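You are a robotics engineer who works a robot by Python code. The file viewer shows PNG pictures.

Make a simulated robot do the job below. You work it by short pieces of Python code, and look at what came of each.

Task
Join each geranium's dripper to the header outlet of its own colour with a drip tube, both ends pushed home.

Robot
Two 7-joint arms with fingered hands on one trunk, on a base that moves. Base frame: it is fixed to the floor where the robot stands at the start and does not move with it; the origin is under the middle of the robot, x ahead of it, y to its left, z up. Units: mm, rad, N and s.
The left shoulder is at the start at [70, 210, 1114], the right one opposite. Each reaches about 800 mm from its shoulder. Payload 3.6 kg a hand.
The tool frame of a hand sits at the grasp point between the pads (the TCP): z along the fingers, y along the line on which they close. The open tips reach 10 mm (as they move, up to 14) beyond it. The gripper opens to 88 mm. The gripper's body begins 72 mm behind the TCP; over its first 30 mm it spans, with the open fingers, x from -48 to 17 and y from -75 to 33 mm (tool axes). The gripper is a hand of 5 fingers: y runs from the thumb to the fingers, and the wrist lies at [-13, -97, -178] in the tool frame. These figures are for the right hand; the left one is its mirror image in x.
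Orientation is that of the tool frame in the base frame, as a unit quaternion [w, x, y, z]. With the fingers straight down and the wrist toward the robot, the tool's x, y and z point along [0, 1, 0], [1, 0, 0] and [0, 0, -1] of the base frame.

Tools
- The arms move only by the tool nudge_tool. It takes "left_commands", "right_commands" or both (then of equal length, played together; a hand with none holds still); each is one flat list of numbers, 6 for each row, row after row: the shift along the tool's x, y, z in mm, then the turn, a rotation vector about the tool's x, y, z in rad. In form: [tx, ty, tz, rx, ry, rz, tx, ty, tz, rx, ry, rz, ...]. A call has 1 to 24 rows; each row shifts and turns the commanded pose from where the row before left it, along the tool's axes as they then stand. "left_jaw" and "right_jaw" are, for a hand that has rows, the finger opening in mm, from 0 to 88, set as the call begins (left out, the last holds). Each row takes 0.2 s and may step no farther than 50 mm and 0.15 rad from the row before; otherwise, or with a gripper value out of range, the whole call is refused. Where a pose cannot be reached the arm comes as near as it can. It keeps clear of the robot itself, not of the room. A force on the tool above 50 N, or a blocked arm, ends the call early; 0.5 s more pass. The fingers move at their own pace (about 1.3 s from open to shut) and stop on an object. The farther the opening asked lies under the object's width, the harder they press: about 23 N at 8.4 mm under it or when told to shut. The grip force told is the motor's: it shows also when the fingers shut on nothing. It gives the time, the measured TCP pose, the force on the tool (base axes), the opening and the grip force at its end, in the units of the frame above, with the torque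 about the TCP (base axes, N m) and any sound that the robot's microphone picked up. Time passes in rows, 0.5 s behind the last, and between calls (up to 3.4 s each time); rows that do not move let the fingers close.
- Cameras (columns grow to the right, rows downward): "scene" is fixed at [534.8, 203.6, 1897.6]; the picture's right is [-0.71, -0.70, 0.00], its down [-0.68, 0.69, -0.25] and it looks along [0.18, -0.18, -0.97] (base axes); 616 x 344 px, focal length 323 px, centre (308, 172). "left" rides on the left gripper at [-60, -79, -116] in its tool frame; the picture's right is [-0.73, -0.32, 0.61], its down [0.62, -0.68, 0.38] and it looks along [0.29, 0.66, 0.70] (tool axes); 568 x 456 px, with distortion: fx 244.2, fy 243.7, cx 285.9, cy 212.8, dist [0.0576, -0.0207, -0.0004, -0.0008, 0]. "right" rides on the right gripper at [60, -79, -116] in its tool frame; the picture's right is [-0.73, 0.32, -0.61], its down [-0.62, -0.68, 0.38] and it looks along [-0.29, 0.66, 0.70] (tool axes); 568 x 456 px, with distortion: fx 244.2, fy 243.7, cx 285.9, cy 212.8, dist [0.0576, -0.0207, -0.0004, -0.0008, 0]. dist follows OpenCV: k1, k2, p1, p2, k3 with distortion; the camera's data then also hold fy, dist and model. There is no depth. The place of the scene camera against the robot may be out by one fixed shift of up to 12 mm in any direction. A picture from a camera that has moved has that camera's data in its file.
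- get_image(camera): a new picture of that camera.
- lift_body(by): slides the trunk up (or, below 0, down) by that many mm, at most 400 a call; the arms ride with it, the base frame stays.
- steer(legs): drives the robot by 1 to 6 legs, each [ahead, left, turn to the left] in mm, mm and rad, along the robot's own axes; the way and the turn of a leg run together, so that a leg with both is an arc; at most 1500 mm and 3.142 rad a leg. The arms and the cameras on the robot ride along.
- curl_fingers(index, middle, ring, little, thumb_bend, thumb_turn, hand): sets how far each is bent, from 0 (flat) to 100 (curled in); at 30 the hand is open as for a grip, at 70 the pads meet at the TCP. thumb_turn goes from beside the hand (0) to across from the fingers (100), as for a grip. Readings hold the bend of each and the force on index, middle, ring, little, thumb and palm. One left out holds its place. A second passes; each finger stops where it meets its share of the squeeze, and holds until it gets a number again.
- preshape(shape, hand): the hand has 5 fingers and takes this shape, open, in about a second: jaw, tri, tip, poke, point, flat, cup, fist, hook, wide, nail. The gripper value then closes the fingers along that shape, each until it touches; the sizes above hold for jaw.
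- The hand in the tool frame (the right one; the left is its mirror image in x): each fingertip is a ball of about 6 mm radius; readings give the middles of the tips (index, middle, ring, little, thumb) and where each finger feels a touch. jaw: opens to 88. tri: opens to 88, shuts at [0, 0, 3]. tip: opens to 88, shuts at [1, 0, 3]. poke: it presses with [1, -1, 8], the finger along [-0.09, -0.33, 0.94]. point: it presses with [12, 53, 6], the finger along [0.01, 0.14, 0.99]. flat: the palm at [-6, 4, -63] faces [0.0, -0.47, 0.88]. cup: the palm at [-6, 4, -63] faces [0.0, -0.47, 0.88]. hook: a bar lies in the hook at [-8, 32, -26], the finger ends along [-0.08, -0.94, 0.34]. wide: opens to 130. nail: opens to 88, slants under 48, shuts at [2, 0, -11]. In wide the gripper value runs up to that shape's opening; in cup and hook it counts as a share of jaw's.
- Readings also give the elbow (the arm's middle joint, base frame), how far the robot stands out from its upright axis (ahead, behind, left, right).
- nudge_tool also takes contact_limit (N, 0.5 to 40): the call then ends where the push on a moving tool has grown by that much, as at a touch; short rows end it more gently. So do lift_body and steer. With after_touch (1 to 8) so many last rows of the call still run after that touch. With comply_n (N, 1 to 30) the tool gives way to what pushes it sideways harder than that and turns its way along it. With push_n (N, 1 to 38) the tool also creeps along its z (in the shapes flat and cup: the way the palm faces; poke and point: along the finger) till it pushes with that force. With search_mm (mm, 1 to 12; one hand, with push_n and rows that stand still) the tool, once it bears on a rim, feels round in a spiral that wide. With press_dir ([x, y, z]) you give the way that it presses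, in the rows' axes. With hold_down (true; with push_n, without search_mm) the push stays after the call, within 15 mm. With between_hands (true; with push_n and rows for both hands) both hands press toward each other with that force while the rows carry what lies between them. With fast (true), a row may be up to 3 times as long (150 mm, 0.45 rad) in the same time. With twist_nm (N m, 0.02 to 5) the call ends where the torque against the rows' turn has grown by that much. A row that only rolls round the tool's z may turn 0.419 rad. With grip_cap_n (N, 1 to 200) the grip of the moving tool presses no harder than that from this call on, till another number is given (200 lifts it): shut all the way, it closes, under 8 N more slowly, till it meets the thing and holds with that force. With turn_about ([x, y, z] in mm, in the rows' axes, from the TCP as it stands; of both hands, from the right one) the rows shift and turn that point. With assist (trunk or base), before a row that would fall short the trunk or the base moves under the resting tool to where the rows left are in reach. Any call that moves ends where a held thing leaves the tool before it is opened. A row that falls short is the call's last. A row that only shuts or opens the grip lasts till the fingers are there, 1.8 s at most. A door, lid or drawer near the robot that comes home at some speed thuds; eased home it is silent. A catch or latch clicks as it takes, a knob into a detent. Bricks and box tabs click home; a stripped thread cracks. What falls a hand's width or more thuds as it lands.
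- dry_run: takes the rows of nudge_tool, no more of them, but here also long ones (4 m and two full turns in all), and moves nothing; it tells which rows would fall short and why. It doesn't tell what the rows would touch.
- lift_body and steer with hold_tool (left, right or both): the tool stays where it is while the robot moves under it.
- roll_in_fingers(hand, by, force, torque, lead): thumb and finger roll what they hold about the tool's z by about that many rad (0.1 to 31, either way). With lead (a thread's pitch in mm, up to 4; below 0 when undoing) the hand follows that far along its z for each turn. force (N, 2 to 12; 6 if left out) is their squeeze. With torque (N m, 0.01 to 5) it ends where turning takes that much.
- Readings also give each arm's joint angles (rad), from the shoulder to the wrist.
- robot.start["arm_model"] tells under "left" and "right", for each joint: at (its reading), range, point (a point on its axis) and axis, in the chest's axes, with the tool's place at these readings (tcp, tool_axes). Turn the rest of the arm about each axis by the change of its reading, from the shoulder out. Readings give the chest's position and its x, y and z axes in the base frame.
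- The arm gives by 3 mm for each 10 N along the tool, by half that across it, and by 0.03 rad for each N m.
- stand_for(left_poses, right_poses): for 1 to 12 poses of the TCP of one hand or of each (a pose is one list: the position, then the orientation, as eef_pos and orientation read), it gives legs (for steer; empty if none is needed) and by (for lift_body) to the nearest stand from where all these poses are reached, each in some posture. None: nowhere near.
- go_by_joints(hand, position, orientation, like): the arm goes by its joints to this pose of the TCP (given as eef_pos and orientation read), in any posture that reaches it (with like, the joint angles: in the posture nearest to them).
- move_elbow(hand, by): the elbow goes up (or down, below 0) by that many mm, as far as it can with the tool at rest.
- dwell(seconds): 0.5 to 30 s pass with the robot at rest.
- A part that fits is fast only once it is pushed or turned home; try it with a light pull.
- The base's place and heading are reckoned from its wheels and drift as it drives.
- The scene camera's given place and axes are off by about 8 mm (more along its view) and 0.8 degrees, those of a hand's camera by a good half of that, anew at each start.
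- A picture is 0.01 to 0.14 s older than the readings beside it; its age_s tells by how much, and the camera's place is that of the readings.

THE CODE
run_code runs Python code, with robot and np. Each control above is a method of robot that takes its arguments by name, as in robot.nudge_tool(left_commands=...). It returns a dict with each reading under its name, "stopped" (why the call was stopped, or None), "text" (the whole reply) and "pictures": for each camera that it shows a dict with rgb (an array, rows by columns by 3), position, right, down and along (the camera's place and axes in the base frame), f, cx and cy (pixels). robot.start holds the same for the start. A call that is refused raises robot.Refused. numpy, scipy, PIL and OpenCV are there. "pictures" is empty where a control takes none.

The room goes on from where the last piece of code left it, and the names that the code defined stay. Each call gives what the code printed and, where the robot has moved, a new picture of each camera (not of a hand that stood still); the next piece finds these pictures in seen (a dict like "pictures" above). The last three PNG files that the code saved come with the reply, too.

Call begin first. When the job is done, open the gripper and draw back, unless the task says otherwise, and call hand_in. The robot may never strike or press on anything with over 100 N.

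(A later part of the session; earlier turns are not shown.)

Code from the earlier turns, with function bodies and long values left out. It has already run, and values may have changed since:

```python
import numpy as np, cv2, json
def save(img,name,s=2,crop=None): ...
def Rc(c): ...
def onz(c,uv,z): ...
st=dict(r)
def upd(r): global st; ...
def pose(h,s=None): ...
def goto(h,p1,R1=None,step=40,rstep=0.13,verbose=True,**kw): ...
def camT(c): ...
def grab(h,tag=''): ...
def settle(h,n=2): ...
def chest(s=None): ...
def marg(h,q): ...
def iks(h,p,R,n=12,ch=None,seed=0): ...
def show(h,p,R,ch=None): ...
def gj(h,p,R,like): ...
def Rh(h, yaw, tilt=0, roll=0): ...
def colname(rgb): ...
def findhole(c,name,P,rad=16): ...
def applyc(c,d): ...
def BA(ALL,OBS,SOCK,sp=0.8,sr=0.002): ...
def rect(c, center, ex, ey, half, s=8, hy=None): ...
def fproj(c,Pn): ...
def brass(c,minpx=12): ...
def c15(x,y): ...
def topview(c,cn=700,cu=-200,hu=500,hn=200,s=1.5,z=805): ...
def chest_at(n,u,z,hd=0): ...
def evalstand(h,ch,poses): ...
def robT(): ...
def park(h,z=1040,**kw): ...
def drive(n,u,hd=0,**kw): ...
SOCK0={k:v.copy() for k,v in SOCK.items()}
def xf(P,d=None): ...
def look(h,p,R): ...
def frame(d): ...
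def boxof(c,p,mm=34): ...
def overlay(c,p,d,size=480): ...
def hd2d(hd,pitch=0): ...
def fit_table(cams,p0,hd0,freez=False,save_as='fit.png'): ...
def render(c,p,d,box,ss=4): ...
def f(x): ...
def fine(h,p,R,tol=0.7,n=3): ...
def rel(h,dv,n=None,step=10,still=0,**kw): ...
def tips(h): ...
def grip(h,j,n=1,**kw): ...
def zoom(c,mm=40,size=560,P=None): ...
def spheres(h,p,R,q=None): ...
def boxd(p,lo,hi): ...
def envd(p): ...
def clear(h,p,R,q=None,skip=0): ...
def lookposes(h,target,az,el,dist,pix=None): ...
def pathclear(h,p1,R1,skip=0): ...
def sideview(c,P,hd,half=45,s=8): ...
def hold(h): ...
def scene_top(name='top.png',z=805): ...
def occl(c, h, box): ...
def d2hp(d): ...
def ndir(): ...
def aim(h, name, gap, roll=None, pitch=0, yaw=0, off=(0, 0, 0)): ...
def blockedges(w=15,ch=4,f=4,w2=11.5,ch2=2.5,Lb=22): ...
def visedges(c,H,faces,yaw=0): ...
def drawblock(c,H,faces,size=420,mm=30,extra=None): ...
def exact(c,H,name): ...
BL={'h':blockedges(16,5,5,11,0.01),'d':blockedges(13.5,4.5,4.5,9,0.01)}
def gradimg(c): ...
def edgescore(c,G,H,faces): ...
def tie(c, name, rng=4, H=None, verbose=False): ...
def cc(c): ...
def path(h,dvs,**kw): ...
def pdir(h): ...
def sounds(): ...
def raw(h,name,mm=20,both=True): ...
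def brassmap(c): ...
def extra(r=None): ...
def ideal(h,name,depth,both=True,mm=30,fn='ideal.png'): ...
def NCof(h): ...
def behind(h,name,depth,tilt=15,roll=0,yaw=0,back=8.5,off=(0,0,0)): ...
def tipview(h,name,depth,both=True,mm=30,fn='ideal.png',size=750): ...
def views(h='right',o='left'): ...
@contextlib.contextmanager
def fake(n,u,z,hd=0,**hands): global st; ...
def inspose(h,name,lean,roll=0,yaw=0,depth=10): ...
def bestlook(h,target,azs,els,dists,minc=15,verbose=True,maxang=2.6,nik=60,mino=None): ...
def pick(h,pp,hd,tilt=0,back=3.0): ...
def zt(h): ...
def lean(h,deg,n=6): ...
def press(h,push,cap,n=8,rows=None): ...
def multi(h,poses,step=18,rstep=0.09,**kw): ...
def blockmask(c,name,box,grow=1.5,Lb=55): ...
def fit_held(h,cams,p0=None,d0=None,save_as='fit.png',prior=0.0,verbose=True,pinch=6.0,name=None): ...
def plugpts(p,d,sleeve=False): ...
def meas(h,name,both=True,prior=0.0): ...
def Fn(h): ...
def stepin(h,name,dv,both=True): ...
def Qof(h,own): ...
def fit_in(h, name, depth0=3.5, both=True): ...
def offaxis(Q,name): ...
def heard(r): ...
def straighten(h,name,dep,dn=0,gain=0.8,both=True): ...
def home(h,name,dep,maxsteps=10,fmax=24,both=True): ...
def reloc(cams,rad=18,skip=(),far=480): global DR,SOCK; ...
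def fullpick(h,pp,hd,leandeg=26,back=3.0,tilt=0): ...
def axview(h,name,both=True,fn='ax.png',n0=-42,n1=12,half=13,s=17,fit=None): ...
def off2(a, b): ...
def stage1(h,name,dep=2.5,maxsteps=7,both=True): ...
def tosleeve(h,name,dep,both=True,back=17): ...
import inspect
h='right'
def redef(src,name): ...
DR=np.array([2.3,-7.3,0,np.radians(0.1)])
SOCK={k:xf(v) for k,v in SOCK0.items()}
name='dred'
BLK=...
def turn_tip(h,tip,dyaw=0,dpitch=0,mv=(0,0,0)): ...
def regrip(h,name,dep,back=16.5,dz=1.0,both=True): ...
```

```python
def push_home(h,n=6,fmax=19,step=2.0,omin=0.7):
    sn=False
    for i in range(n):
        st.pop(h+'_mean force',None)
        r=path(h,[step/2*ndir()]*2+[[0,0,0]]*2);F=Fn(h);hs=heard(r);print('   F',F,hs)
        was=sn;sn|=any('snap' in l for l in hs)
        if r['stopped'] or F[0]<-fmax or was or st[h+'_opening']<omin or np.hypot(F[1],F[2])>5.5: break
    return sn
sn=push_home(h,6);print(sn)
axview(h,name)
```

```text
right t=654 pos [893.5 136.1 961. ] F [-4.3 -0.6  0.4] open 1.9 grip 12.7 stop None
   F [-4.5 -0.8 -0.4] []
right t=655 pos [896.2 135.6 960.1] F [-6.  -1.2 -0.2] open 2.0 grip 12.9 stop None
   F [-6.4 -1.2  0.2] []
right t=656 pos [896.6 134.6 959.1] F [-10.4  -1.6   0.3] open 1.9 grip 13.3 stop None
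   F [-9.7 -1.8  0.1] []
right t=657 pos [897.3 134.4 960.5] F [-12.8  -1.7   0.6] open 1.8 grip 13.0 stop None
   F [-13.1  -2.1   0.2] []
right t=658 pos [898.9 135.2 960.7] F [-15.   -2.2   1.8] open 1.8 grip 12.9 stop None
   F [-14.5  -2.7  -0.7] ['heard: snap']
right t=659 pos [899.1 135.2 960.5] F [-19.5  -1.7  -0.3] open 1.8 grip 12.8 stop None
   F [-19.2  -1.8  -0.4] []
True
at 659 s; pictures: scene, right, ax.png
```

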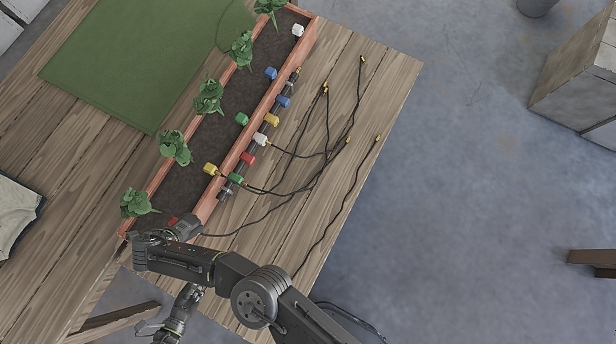

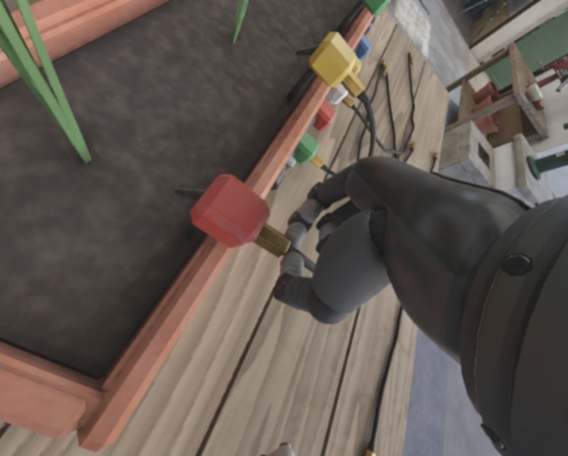

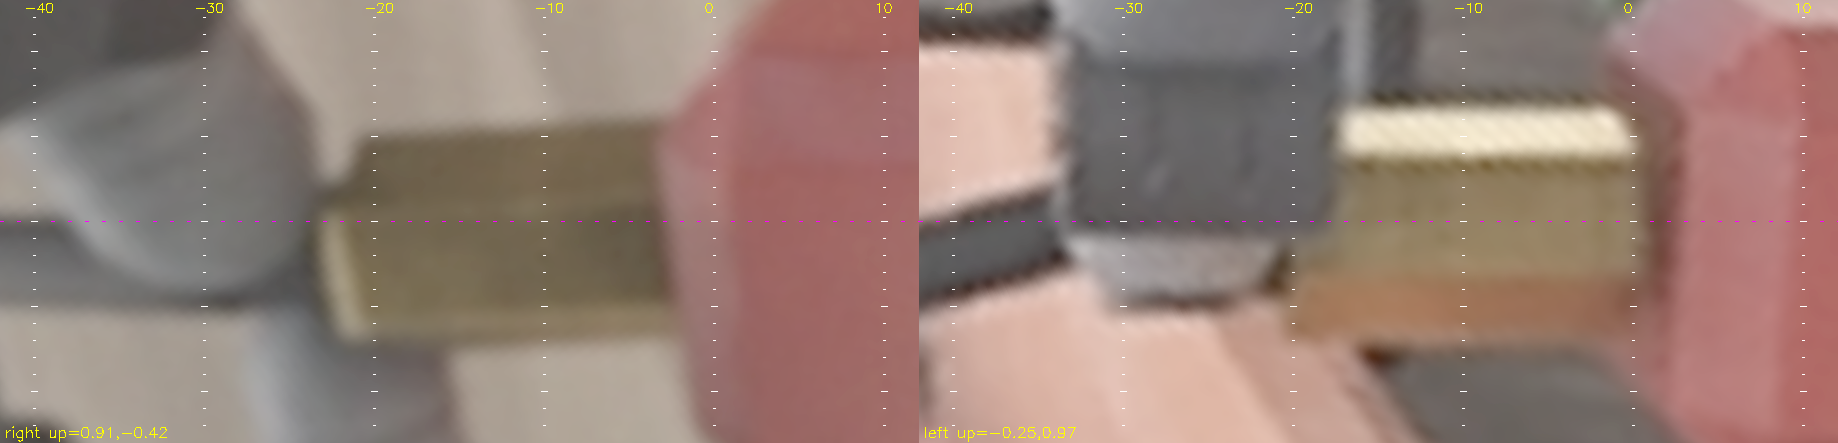

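```python
def finish(h,name,up=38,pull=3.0):
    for i in range(6):
        F=Fn(h)
        if F[0]>pull-1: break
        st.pop(h+'_mean force',None);r=path(h,[np.array([max((F[0]-pull)*0.4,-6),F[1]*0.3,F[2]*0.3])/2]*2+[[0,0,0]]*2);print(Fn(h),heard(r))
    grip(h,26,n=2,grip_cap_n=200)
    rel(h,[-6,0,0],n=1,still=1)
    axview(h,name)
st.pop(h+'_mean force',None);r=path(h,[[0.3,0.6,0]]*2+[[0,0,0]]*3);print(Fn(h),heard(r))
finish(h,name)
```

```text
right t=660 pos [899.3 135.3 960.4] F [-23.2  -2.3  -0.1] open 1.7 grip 12.8 stop None
[-23.8  -2.3   0.5] []
right t=661 pos [898.7 135.7 960.7] F [-5.4 -2.1 -0.7] open 1.7 grip 13.3 stop None
[-8.3 -1.3 -0.6] []
right t=662 pos [898.6 136.  960.3] F [ 3.9 -0.8 -0.2] open 1.6 grip 12.6 stop None
[ 2.7 -1.   0.3] []
right t=664 pos [896.4 136.  959.7] F [-0.1 -0.2  0.6] open 26.9 grip 0.1 stop None
   tips [2.4, 18.6, -11.5] [2.8, -19.5, -11.9] ff [0.0, 0.0, 0.1, 0.0, 0.0, 0.0]
right t=664 pos [888.8 135.4 959.6] F [-0.2  0.1  0.3] open 26.9 grip 0.0 stop None
at 664 s; pictures: scene, right, ax.png
```

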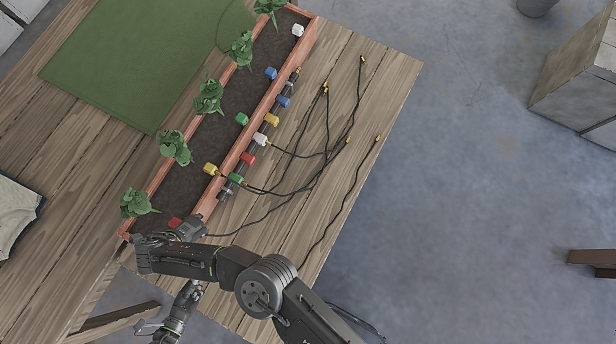

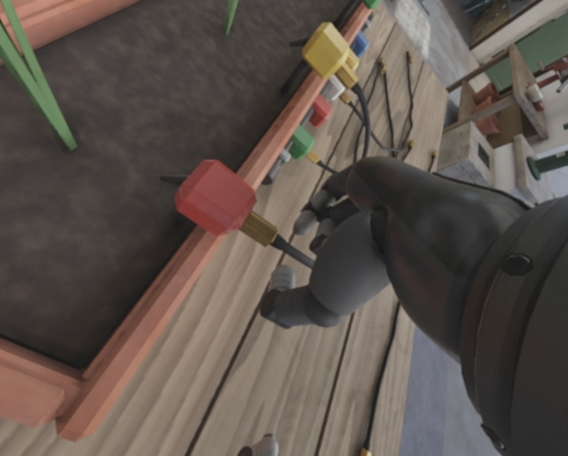

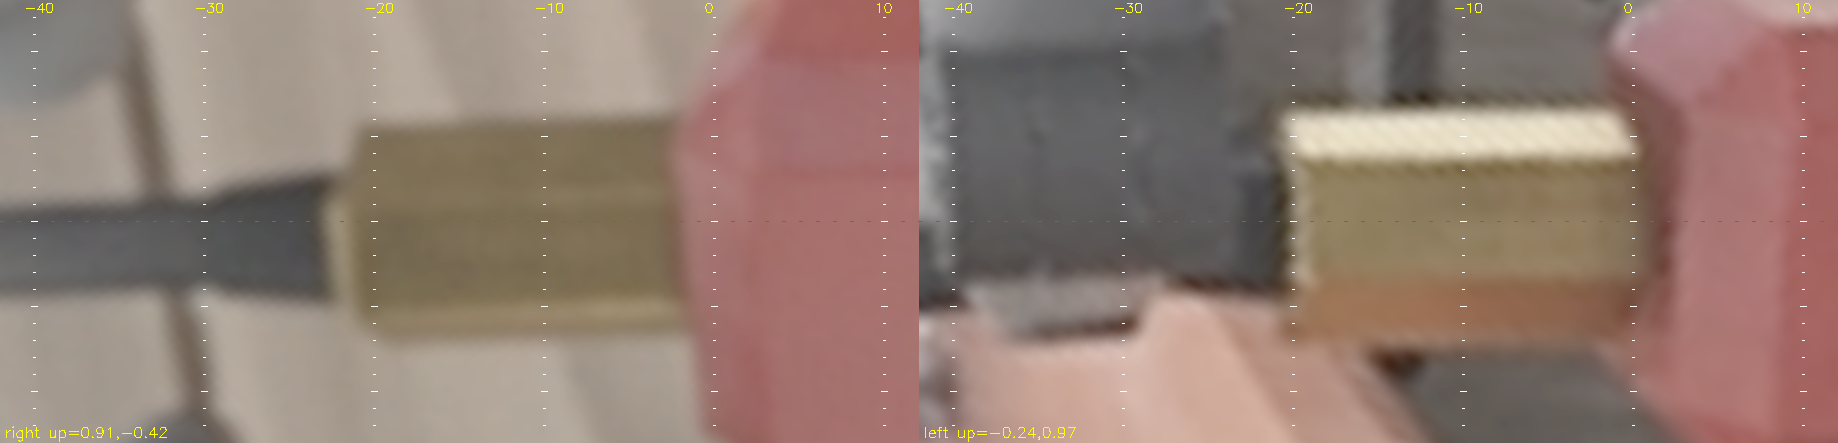

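```python
rel(h,[-25,-10,50],step=15)
B=bestlook('left',SOCK[name]-[3,0,0],[88,90,92],[0,6,12,20],[140,170,200,230],minc=18,mino=25)
print(pathclear('left',*B))
```

```text
right t=666 pos [ 864.5  125.4 1010.6] F [ 1.  -1.3  0.8] open 26.9 grip 0.2 stop None
   cands 0 0
Traceback (most recent call last):
  File "code136", line 4, in <module>
    print(pathclear('left',*B))
          ~~~~~~~~~^^^^^^^^^^^
TypeError: Value after * must be an iterable, not NoneType
at 666 s; pictures: scene, right
```

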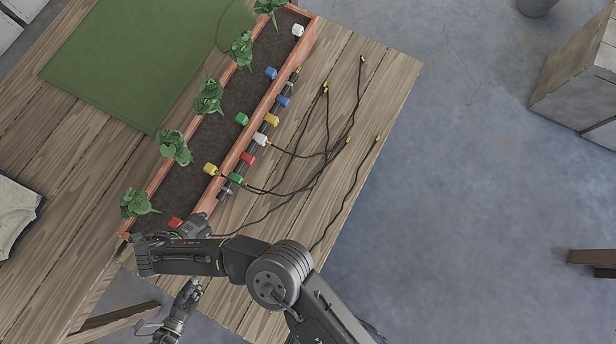

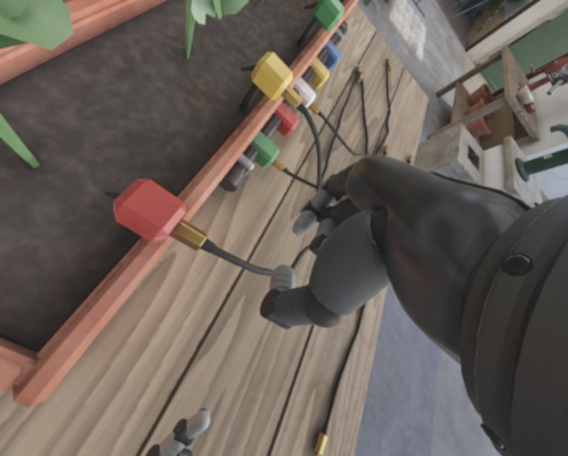

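```python
c=cc(grab(h));print(c['position'],SOCK[name])
def facecam(h,name,dist=110,dn=-1.0):
    c=cc(grab(h));return c
goto(h,pose(h)[0]+[SOCK[name][0]-1.5-c['position'][0],-45,-45],step=12);settle(h)
c=cc(grab(h));print(c['position'])
axview(h,name,both=False,n0=-28,n1=12,s=30,half=15)
```

```text
[ 926.7  183.7 1142.4] [927.3 136.4 969.1]
right t=668 pos [864.4  79.5 964.3] F [-0.7  0.7  0.1] open 26.9 grip 0.1 stop None
   err [ 0.7 -0.9 -1.3] rot 0.000
[ 926.   138.6 1098. ]
at 668 s; pictures: scene, right, ax.png
```

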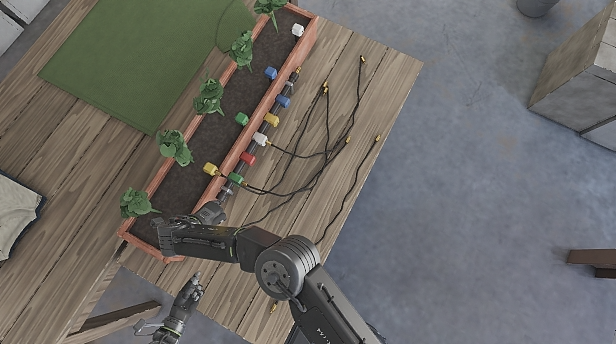

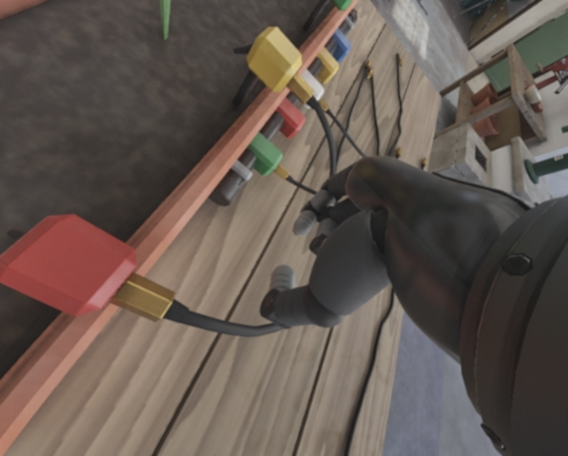

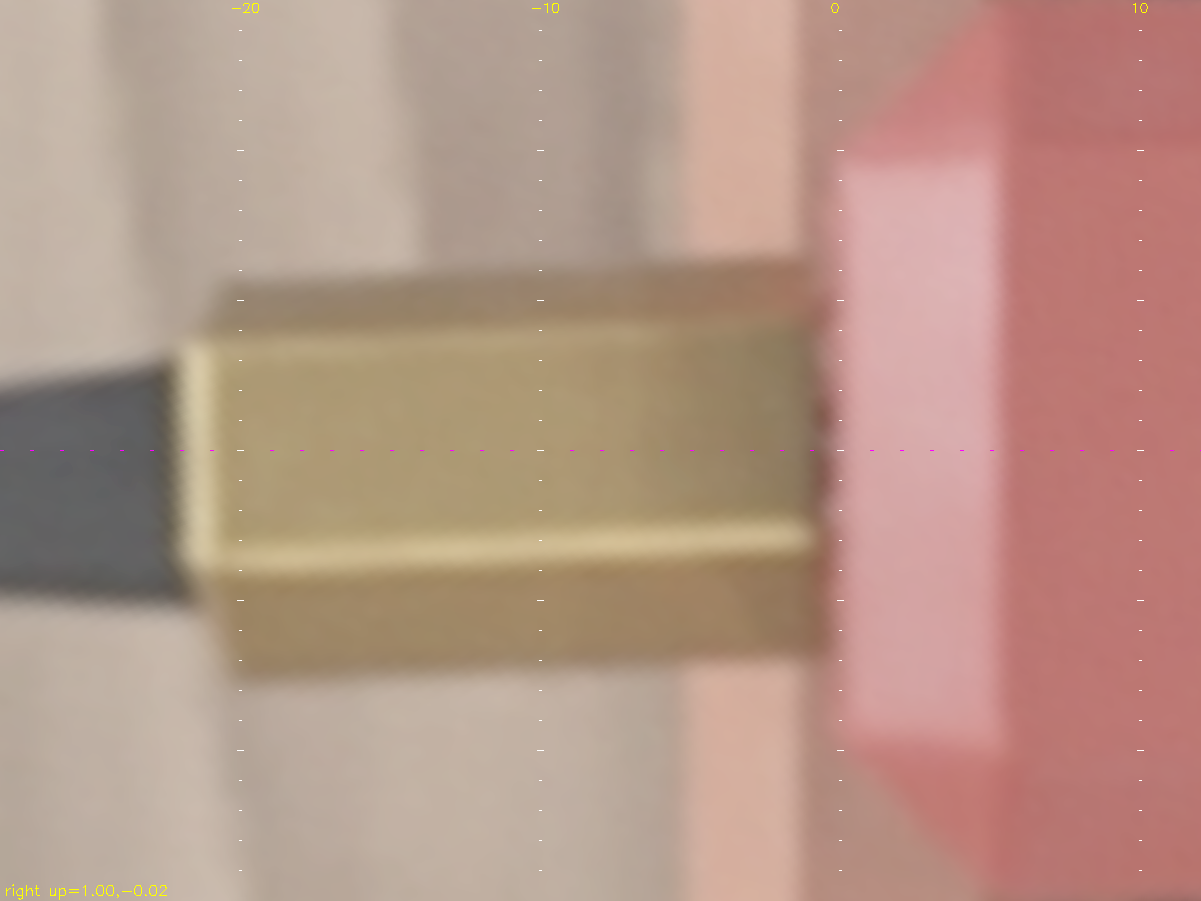

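```python
im_red=axview.img.copy()
p0,R0=pose(h)
multi(h,[(p0+[0,0,50],R0),(p0+[0.3,-181,50],R0),(p0+[0.3,-181,0],R0)],step=30);settle(h)
c=cc(grab(h));print(c['position'],SOCK['dyellow'])
axview(h,'dyellow',both=False,n0=-28,n1=12,s=30,half=15)
save(cv2.resize(np.hstack([im_red,axview.img]),None,fx=.7,fy=.7),'ax.png',1)
```

```text
right t=671 pos [ 865.5 -101.3  963.9] F [-0.5  0.8  0.3] open 26.9 grip 0.1 stop None
[ 927.6  -42.8 1096. ] [927.8 -44.3 969. ]
at 672 s; pictures: scene, right, ax.png
```

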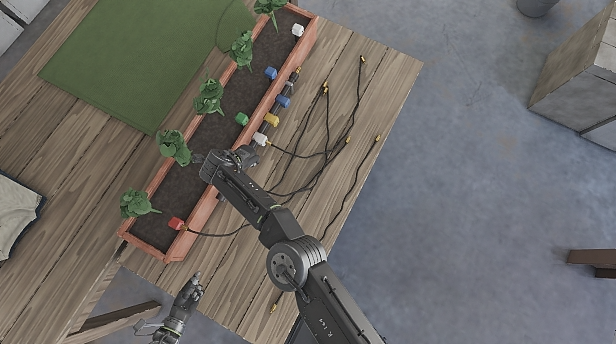

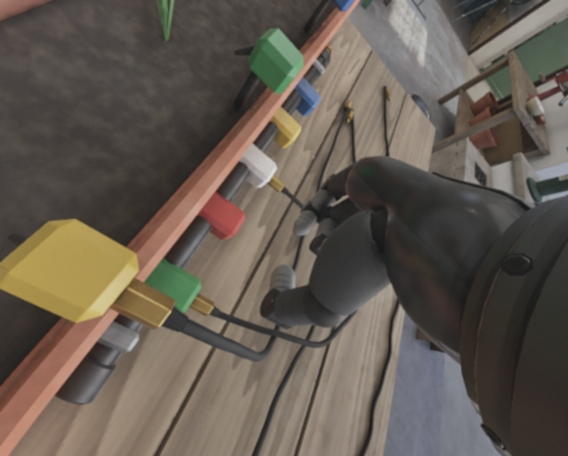

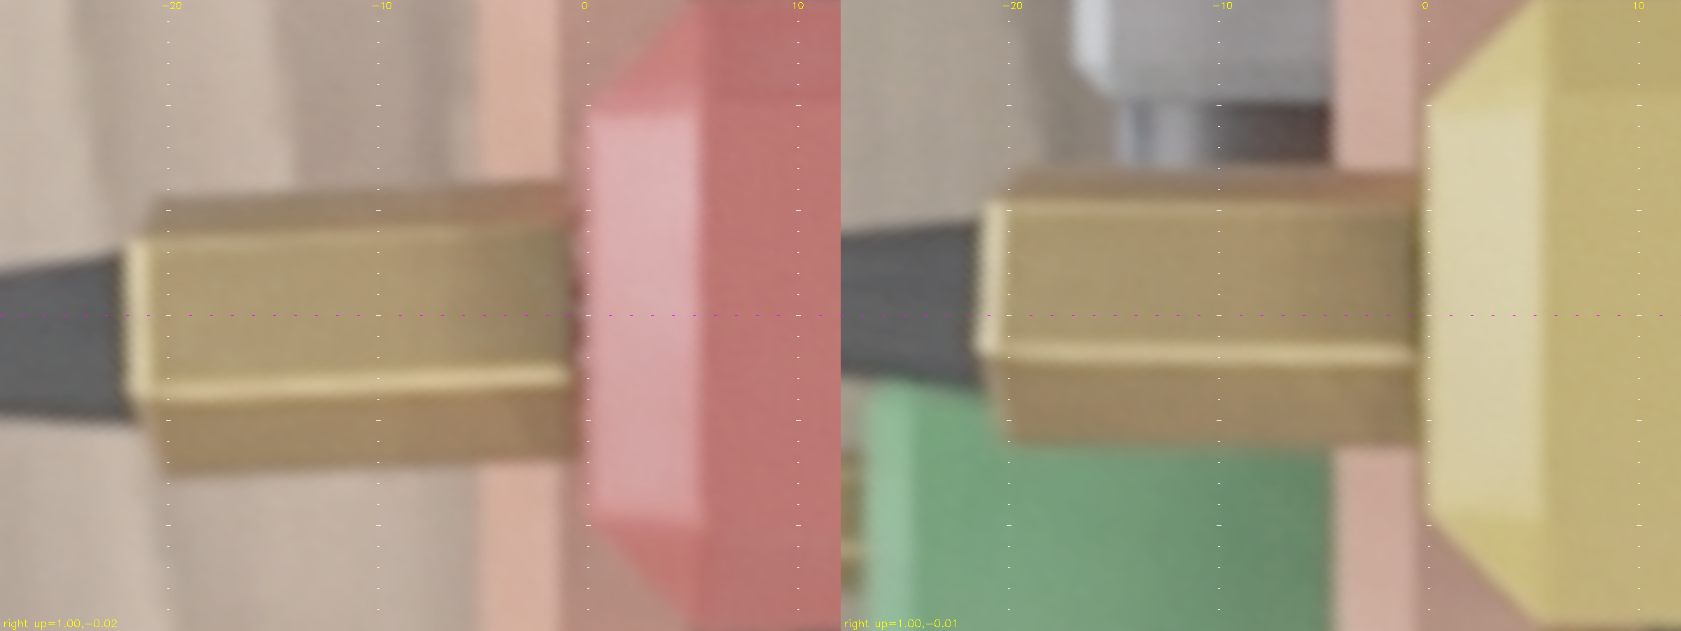

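```python
SK=['hgreen','hwhite','dyellow','dred']
rel(h,[-60,0,70],step=25)
goto('left',BLK[0]+[-40,150,50],BLK[1])
park('left');park('right')
print(np.round(st['left_joint angles'],2),np.round(st['right_joint angles'],2))
scene_top()
```

```text
right t=673 pos [ 803.8 -100.3 1036.4] F [ 0.3  0.1 -0.9] open 26.9 grip 0.1 stop None
left t=675 pos [779.7 389.3 994.1] F [ 0.2 -0.4  0.2] open 28.4 grip 0.0 stop None
   err [-0.6  3.3 -0.7] rot 0.006
left t=679 pos [ 731.4  641.3 1040.8] F [ 0.6  0.2 -0.3] open 28.4 grip 0.0 stop None
   err [ 0.5 -2.7  0.8] rot 0.003
right t=683 pos [ 735.8  181.9 1038.9] F [ 0.6 -0.3  0.3] open 26.9 grip 0.0 stop None
   err [ 4.  -2.  -1.1] rot 0.006
[ 0.9  1.3 -1.1  2.3 -2.5  0.9 -1.8] [ 1.8  1.3 -2.1  2.2  0.6 -0.7  1.6]
at 683 s; pictures: scene, right, left, top.png
```

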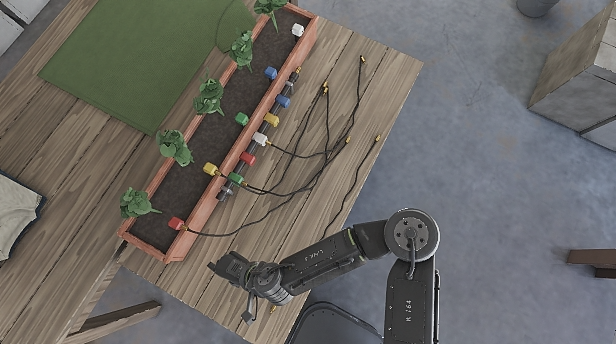

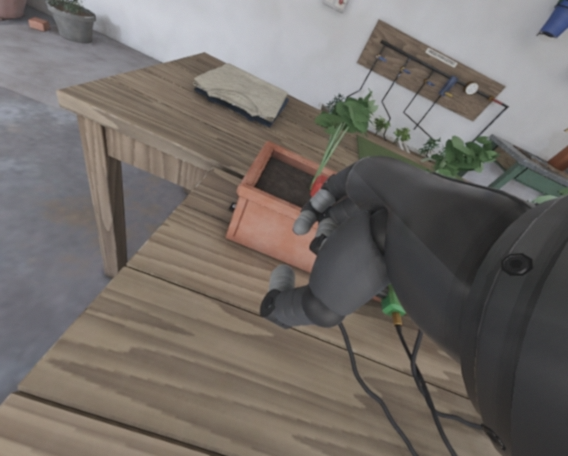

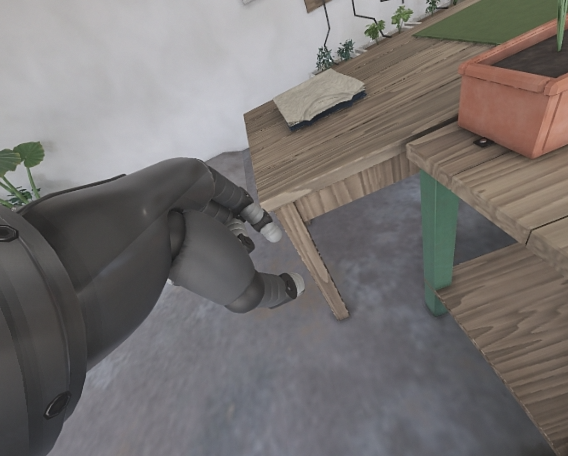

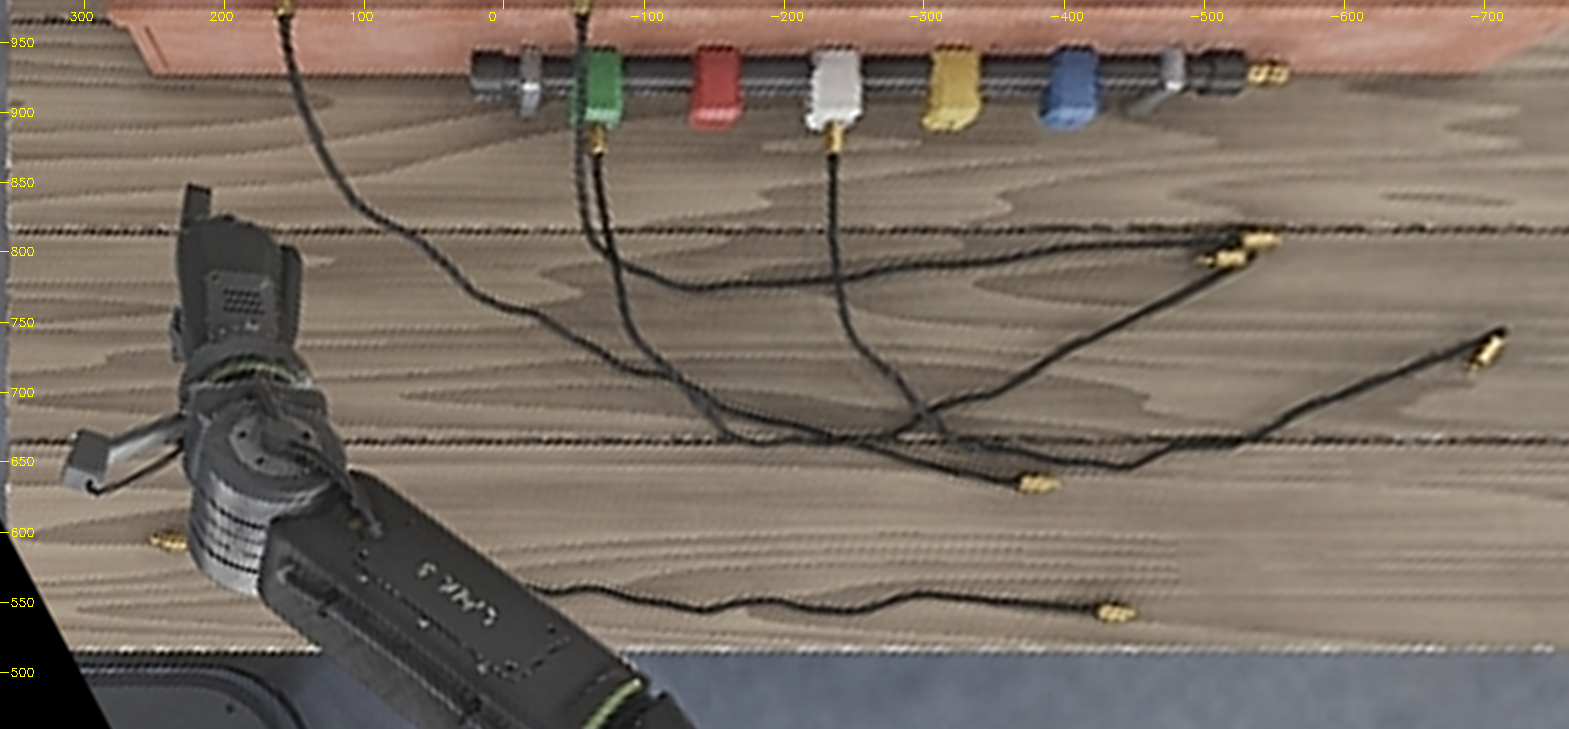

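```python
cs=camT(robot.get_image(camera='scene')['pictures']['scene'])
for uv in [(530,105),(612,135),(567,255),(567,268),(535,15),(615,344),(480,344)]: print(uv,onz(cs,uv,0).round())
print({k:v for k,v in st.items() if 'stand' in k or 'out' in k})
L='left'
P1=(np.array([635,-372,797.]),Rh(L,92,0));P2=(np.array([635,-378,800.]),Rh(L,92,27))
PA=(np.array([808,-535,797.]),Rh(L,88,0))
PE=(np.array([545,-425,797.]),Rh(L,92,0));PE2=(np.array([545,-425,800.]),Rh(L,92,27))
for n in [243,190]:
  for u in [-480,-540,-600,-660]:
    for z in [1170,1220,1270]:
        ch=chest_at(n,u,z)
        print(n,u,z,evalstand(L,ch,[P1,P2,inspose(L,'hred',15,10,3),inspose(L,'hred',15,0,3),PA,inspose(L,'hyellow',15,10,3),PE,PE2,inspose(L,'hblue',15,10,3)]))
```

```text
(530, 105) [ -248. -1459.     0.]
(612, 135) [ -767. -1502.     0.]
(567, 255) [-728. -656.    0.]
(567, 268) [-749. -587.    0.]
(535, 15) [  -63. -2137.     0.]
(615, 344) [-1088.  -326.     0.]
(480, 344) [-452.   12.    0.]
{'stands out': [538.0, 267.0, 568.0, 573.0], "right joints allow a turn about the tool's z of": [2.269, -0.524], "left joints allow a turn about the tool's z of": [0.524, -0.524], 'right hand out of reach, approached as far as the arm can': 'row 2 (row 2: joint 1, 2 at its end (1 is at the shoulder); short by 12.0 mm and 0.0 rad)'}
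243 -480 1170  0.06  0.28  0.21  0.15  0.29  0.18   --   0.09  0.14
243 -480 1220  0.08  0.43  0.24  0.16  0.31  0.18   --   0.25  0.14
243 -480 1270  0.23  0.59  0.28  0.20  0.38  0.19   --   0.43  0.15
243 -540 1170  0.15  0.29  0.25  0.17  0.31  0.19   --   0.06  0.17
243 -540 1220  0.22  0.44  0.29  0.21  0.33  0.20   --   0.23  0.17
243 -540 1270  0.33  0.61  0.34  0.25  0.38  0.22  0.21  0.41  0.06
243 -600 1170  0.22  0.35  0.29  0.22  0.33  0.20   --   0.09  0.18
243 -600 1220  0.36  0.49  0.35  0.27  0.35  0.22  0.15  0.25  0.19
243 -600 1270  0.48  0.66  0.42  0.34  0.41  0.25  0.31  0.43  0.21
243 -660 1170  0.27  0.45  0.36  0.30  0.36  0.22   --   0.16  0.20
243 -660 1220  0.40  0.59  0.43  0.37  0.40  0.26  0.16  0.32  0.21
243 -660 1270  0.56  0.75  0.21  0.43  0.47  0.30  0.33  0.49  0.24
190 -480 1170  0.18  0.44  0.24  0.18  0.36  0.16  0.05  0.21  0.09
190 -480 1220  0.20  0.58  0.29  0.22  0.33  0.18  0.05  0.36   -- 
190 -480 1270  0.27  0.75  0.21   --   0.17   --   0.15  0.53   -- 
190 -540 1170  0.25  0.46  0.28  0.22  0.38  0.19  0.05  0.18  0.15
190 -540 1220  0.31  0.59  0.35  0.28  0.43  0.22  0.05  0.33  0.17
190 -540 1270  0.38  0.76   --    --   0.44  0.29  0.17  0.51   -- 
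190 -600 1170  0.38  0.51  0.34  0.29  0.40  0.22  0.11  0.21  0.18
190 -600 1220  0.44  0.65   --   0.19  0.45  0.26  0.20  0.36  0.21
190 -600 1270  0.52  0.81   --    --   0.54  0.33  0.33  0.53  0.21
190 -660 1170  0.43  0.60   --    --   0.44  0.26  0.13  0.27  0.21
190 -660 1220  0.56  0.74   --    --   0.49  0.30  0.27  0.42  0.24
190 -660 1270  0.67  0.90   --    --   0.58   --   0.43  0.59  0.32
at 683 s; pictures: none, as the robot has not moved
```

```python
for u in [-540,-600]:
    for nm in ['hred','hblue']:
        with fake(243,u,1270,left=inspose(L,nm,12,10,3)):
            print(u,nm,st['left_ok']);B=bestlook('right',SOCK[nm]-[12,0,0],[-92,-98,-104,-110],[6,12,18,25],[200,240,280],minc=22,mino=30)
```

```text
-540 hred 0.33
   cands 10 9
   0.08 [ 739.5 -252.   902.1] [0.85, -0.21, -1.37, 0.8, 1.56, -0.5, 2.37] [51. 59.] (-110, 25, 280, (142, 190))
   0.06 [ 742.2 -262.4  883.2] [0.83, -0.21, -1.36, 0.75, 1.51, -0.48, 2.12] [30. 73.] (-110, 25, 280, (142, 190))
-540 hblue 0.18
   cands 96 60
   0.23 [ 727.1 -489.5  920.1] [0.55, 0.26, -0.82, 0.99, 2.16, -1.06, 0.69] [46. 60.] (-110, 25, 280, (272, 80))
   0.22 [ 723.  -498.1  904. ] [0.55, 0.37, -0.92, 1.17, 2.0, -0.94, 1.09] [37. 76.] (-110, 25, 280, (202, 90))
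-600 hred 0.41
   cands 0 0
-600 hblue 0.21
   cands 91 60
   0.23 [ 727.1 -489.5  920.1] [0.57, 0.12, -0.84, 0.9, 2.11, -1.0, 0.69] [46. 60.] (-110, 25, 280, (272, 80))
   0.22 [ 723.  -498.1  904. ] [0.58, 0.23, -0.95, 1.1, 1.93, -0.88, 1.13] [37. 76.] (-110, 25, 280, (202, 90))
at 683 s; pictures: none, as the robot has not moved
```

```python
drive(238,-50,0);drive(240,-520,0)
upd(robot.preshape(shape='nail',hand='left'));grip(L,24,n=3,grip_cap_n=200)
print(chest()[0],np.round(st['left_joint angles'],2))
c1=look(L,[780,-330,950],Rh(L,60,35,0));c2=look(L,[780,-250,950],Rh(L,35,40,0))
def showsock(cams,fn='a.png',s=2):
    ims=[]
    for c in cams:
        k=cc(c);im=cv2.resize(c['rgb'],None,fx=s,fy=s,interpolation=cv2.INTER_CUBIC)
        for nm in SOCK:
            if ((SOCK[nm]-k['position'])@Rc(k))[2]<30: continue
            uv=fproj(k,SOCK[nm])[0]
            cv2.circle(im,(int((uv[0]+.5)*s),int((uv[1]+.5)*s)),2,(255,0,255),-1)
        ims.append(im[:int(300*s)])
    save(np.vstack(ims),fn,1)
showsock([c1,c2])
```

```text
robot [244.165, -40.103, 0.008] None
robot [237.189, -507.262, 0.012] None
left t=692 pos [ 727.4 -284.1 1038.8] F [0.3 0.6 0.1] open 24.5 grip 0.0 stop None
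   tips [-2.2, 17.8, -12.1] [-1.4, -19.2, -11.4] ff [0.0, 0.0, 0.1, 0.0, 0.1, 0.0]
[ 243.9 -510.7 1267. ] [ 0.9  1.3 -1.1  2.3 -2.5  0.9 -1.8]
at 695 s; pictures: scene, right, left, a.png
```

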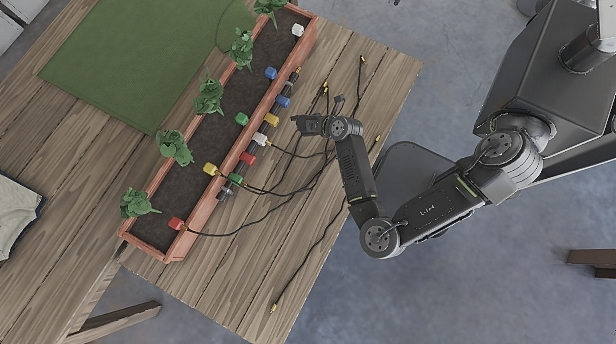

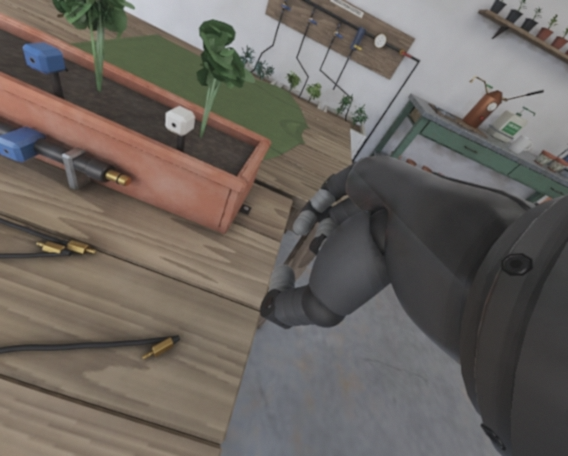

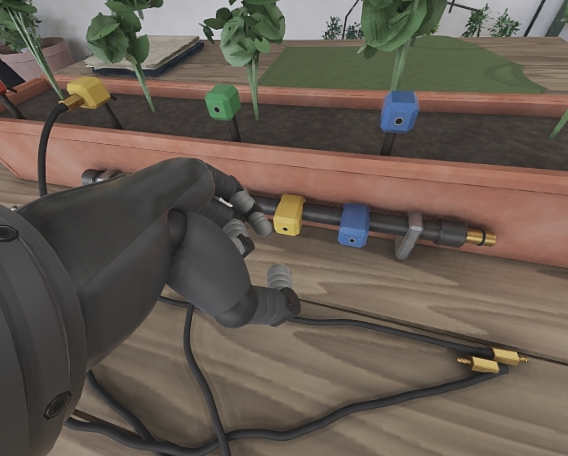

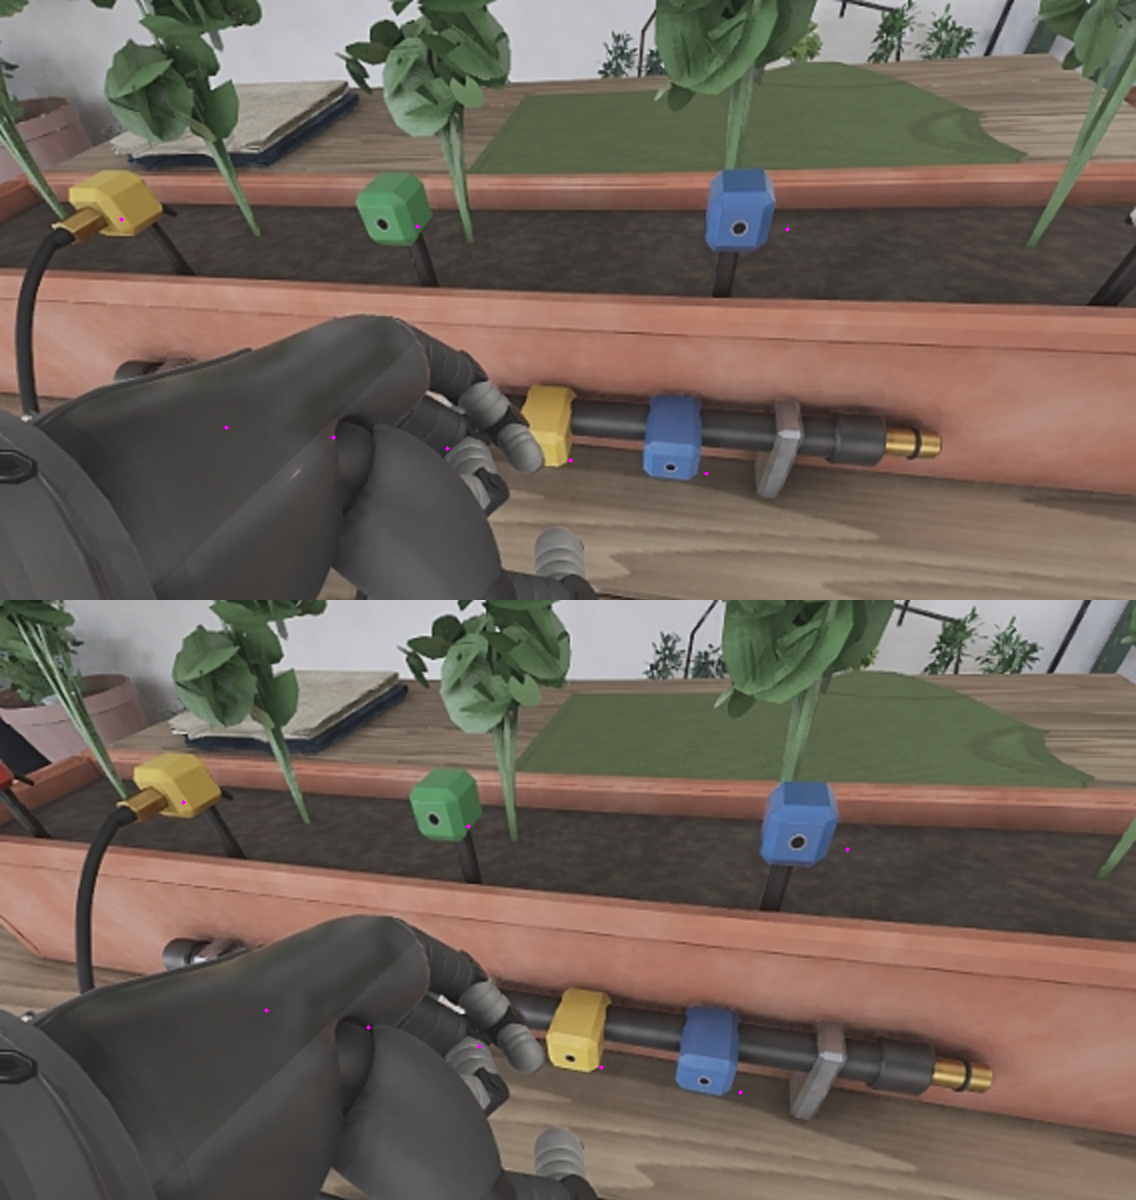

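```python
c3=look(L,[770,-90,930],Rh(L,45,35,0))
DR=DR+[0,22,0,0];SOCK={k:xf(v) for k,v in SOCK0.items()}
redef(inspect.getsource(reloc).replace('[10,10,2,0.004]','[20,20,2,0.01]'),'reloc')
reloc([c1,c2,c3],skip=SK,rad=12,far=400)
showsock([c2,c3])
print({k:v.round(1).tolist() for k,v in SOCK.items()})
```

```text
reloc [ 2.6  9.4 -0.1] yaw deg 0.25 [(0, 'hblue'), (0, 'dgreen'), (0, 'dblue'), (1, 'hblue'), (1, 'dgreen'), (1, 'dblue'), (2, 'hred'), (2, 'hyellow'), (2, 'dgreen')] px [0.12, 0.03, 0.08, 0.06, 0.05, 0.05, 0.12, 0.05, 0.03]
{'hgreen': [879.2, -44.6, 848.8], 'hred': [879.6, -124.8, 848.9], 'hwhite': [880.0, -205.1, 849.0], 'hyellow': [880.2, -285.2, 849.2], 'hblue': [880.6, -365.3, 849.2], 'dred': [928.0, 156.3, 969.4], 'dyellow': [929.0, -24.4, 969.2], 'dgreen': [930.0, -204.8, 969.3], 'dblue': [930.5, -385.1, 969.5], 'dwhite': [931.6, -565.2, 969.6]}
at 698 s; pictures: scene, left, a.png
```

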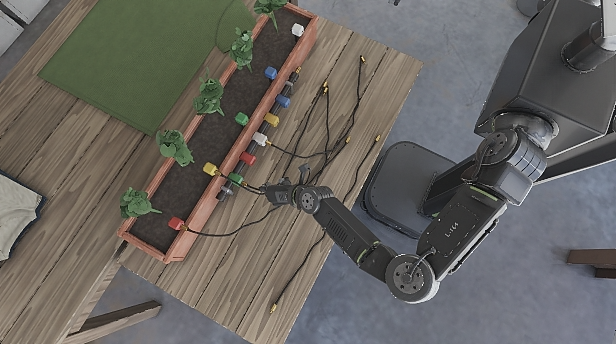

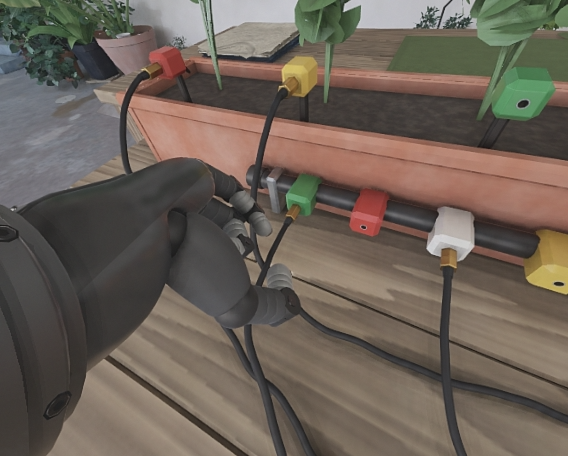

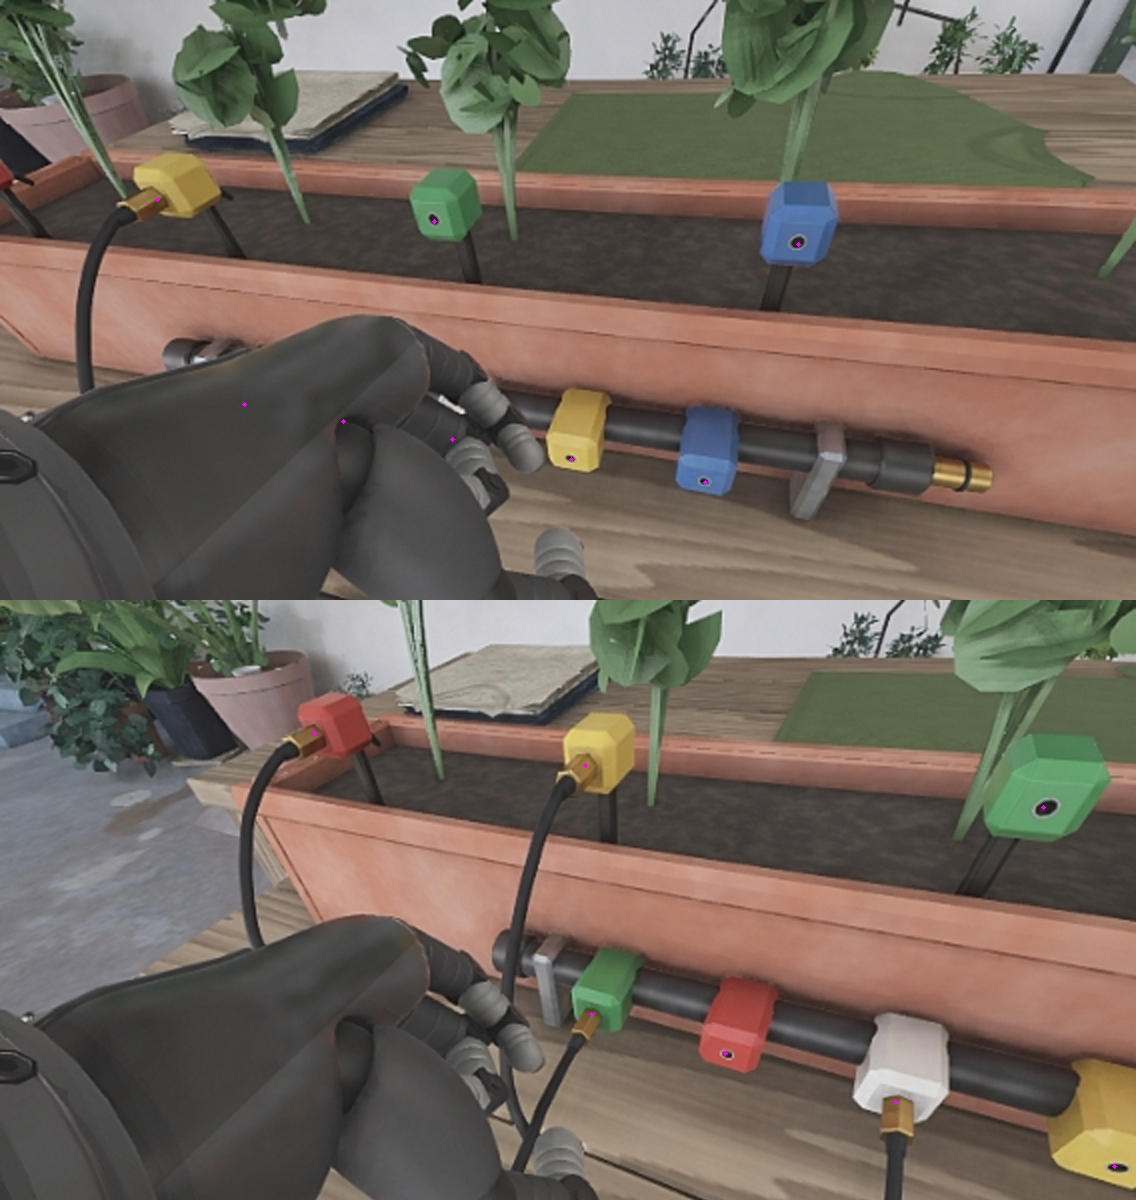

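```python
h='left';o='right'
c1=look(h,[640,-200,900],Rh(h,85,10))
t1=topview(cc(c1),680,-260,160,90,4,803)
c2=look(h,[635,-335,860],Rh(h,92,20))
pp,hd=fit_table([c2],[635,-360,806.4],-92)
t2=topview(cc(c2),640,-370,160,90,4,803)
save(np.vstack([t1,t2]),'a.png',1)
```

```text
plug [ 638.6 -357.6  806.4] heading -88.7 cost 13.4
at 703 s; pictures: scene, left, fit.png, a.png
```

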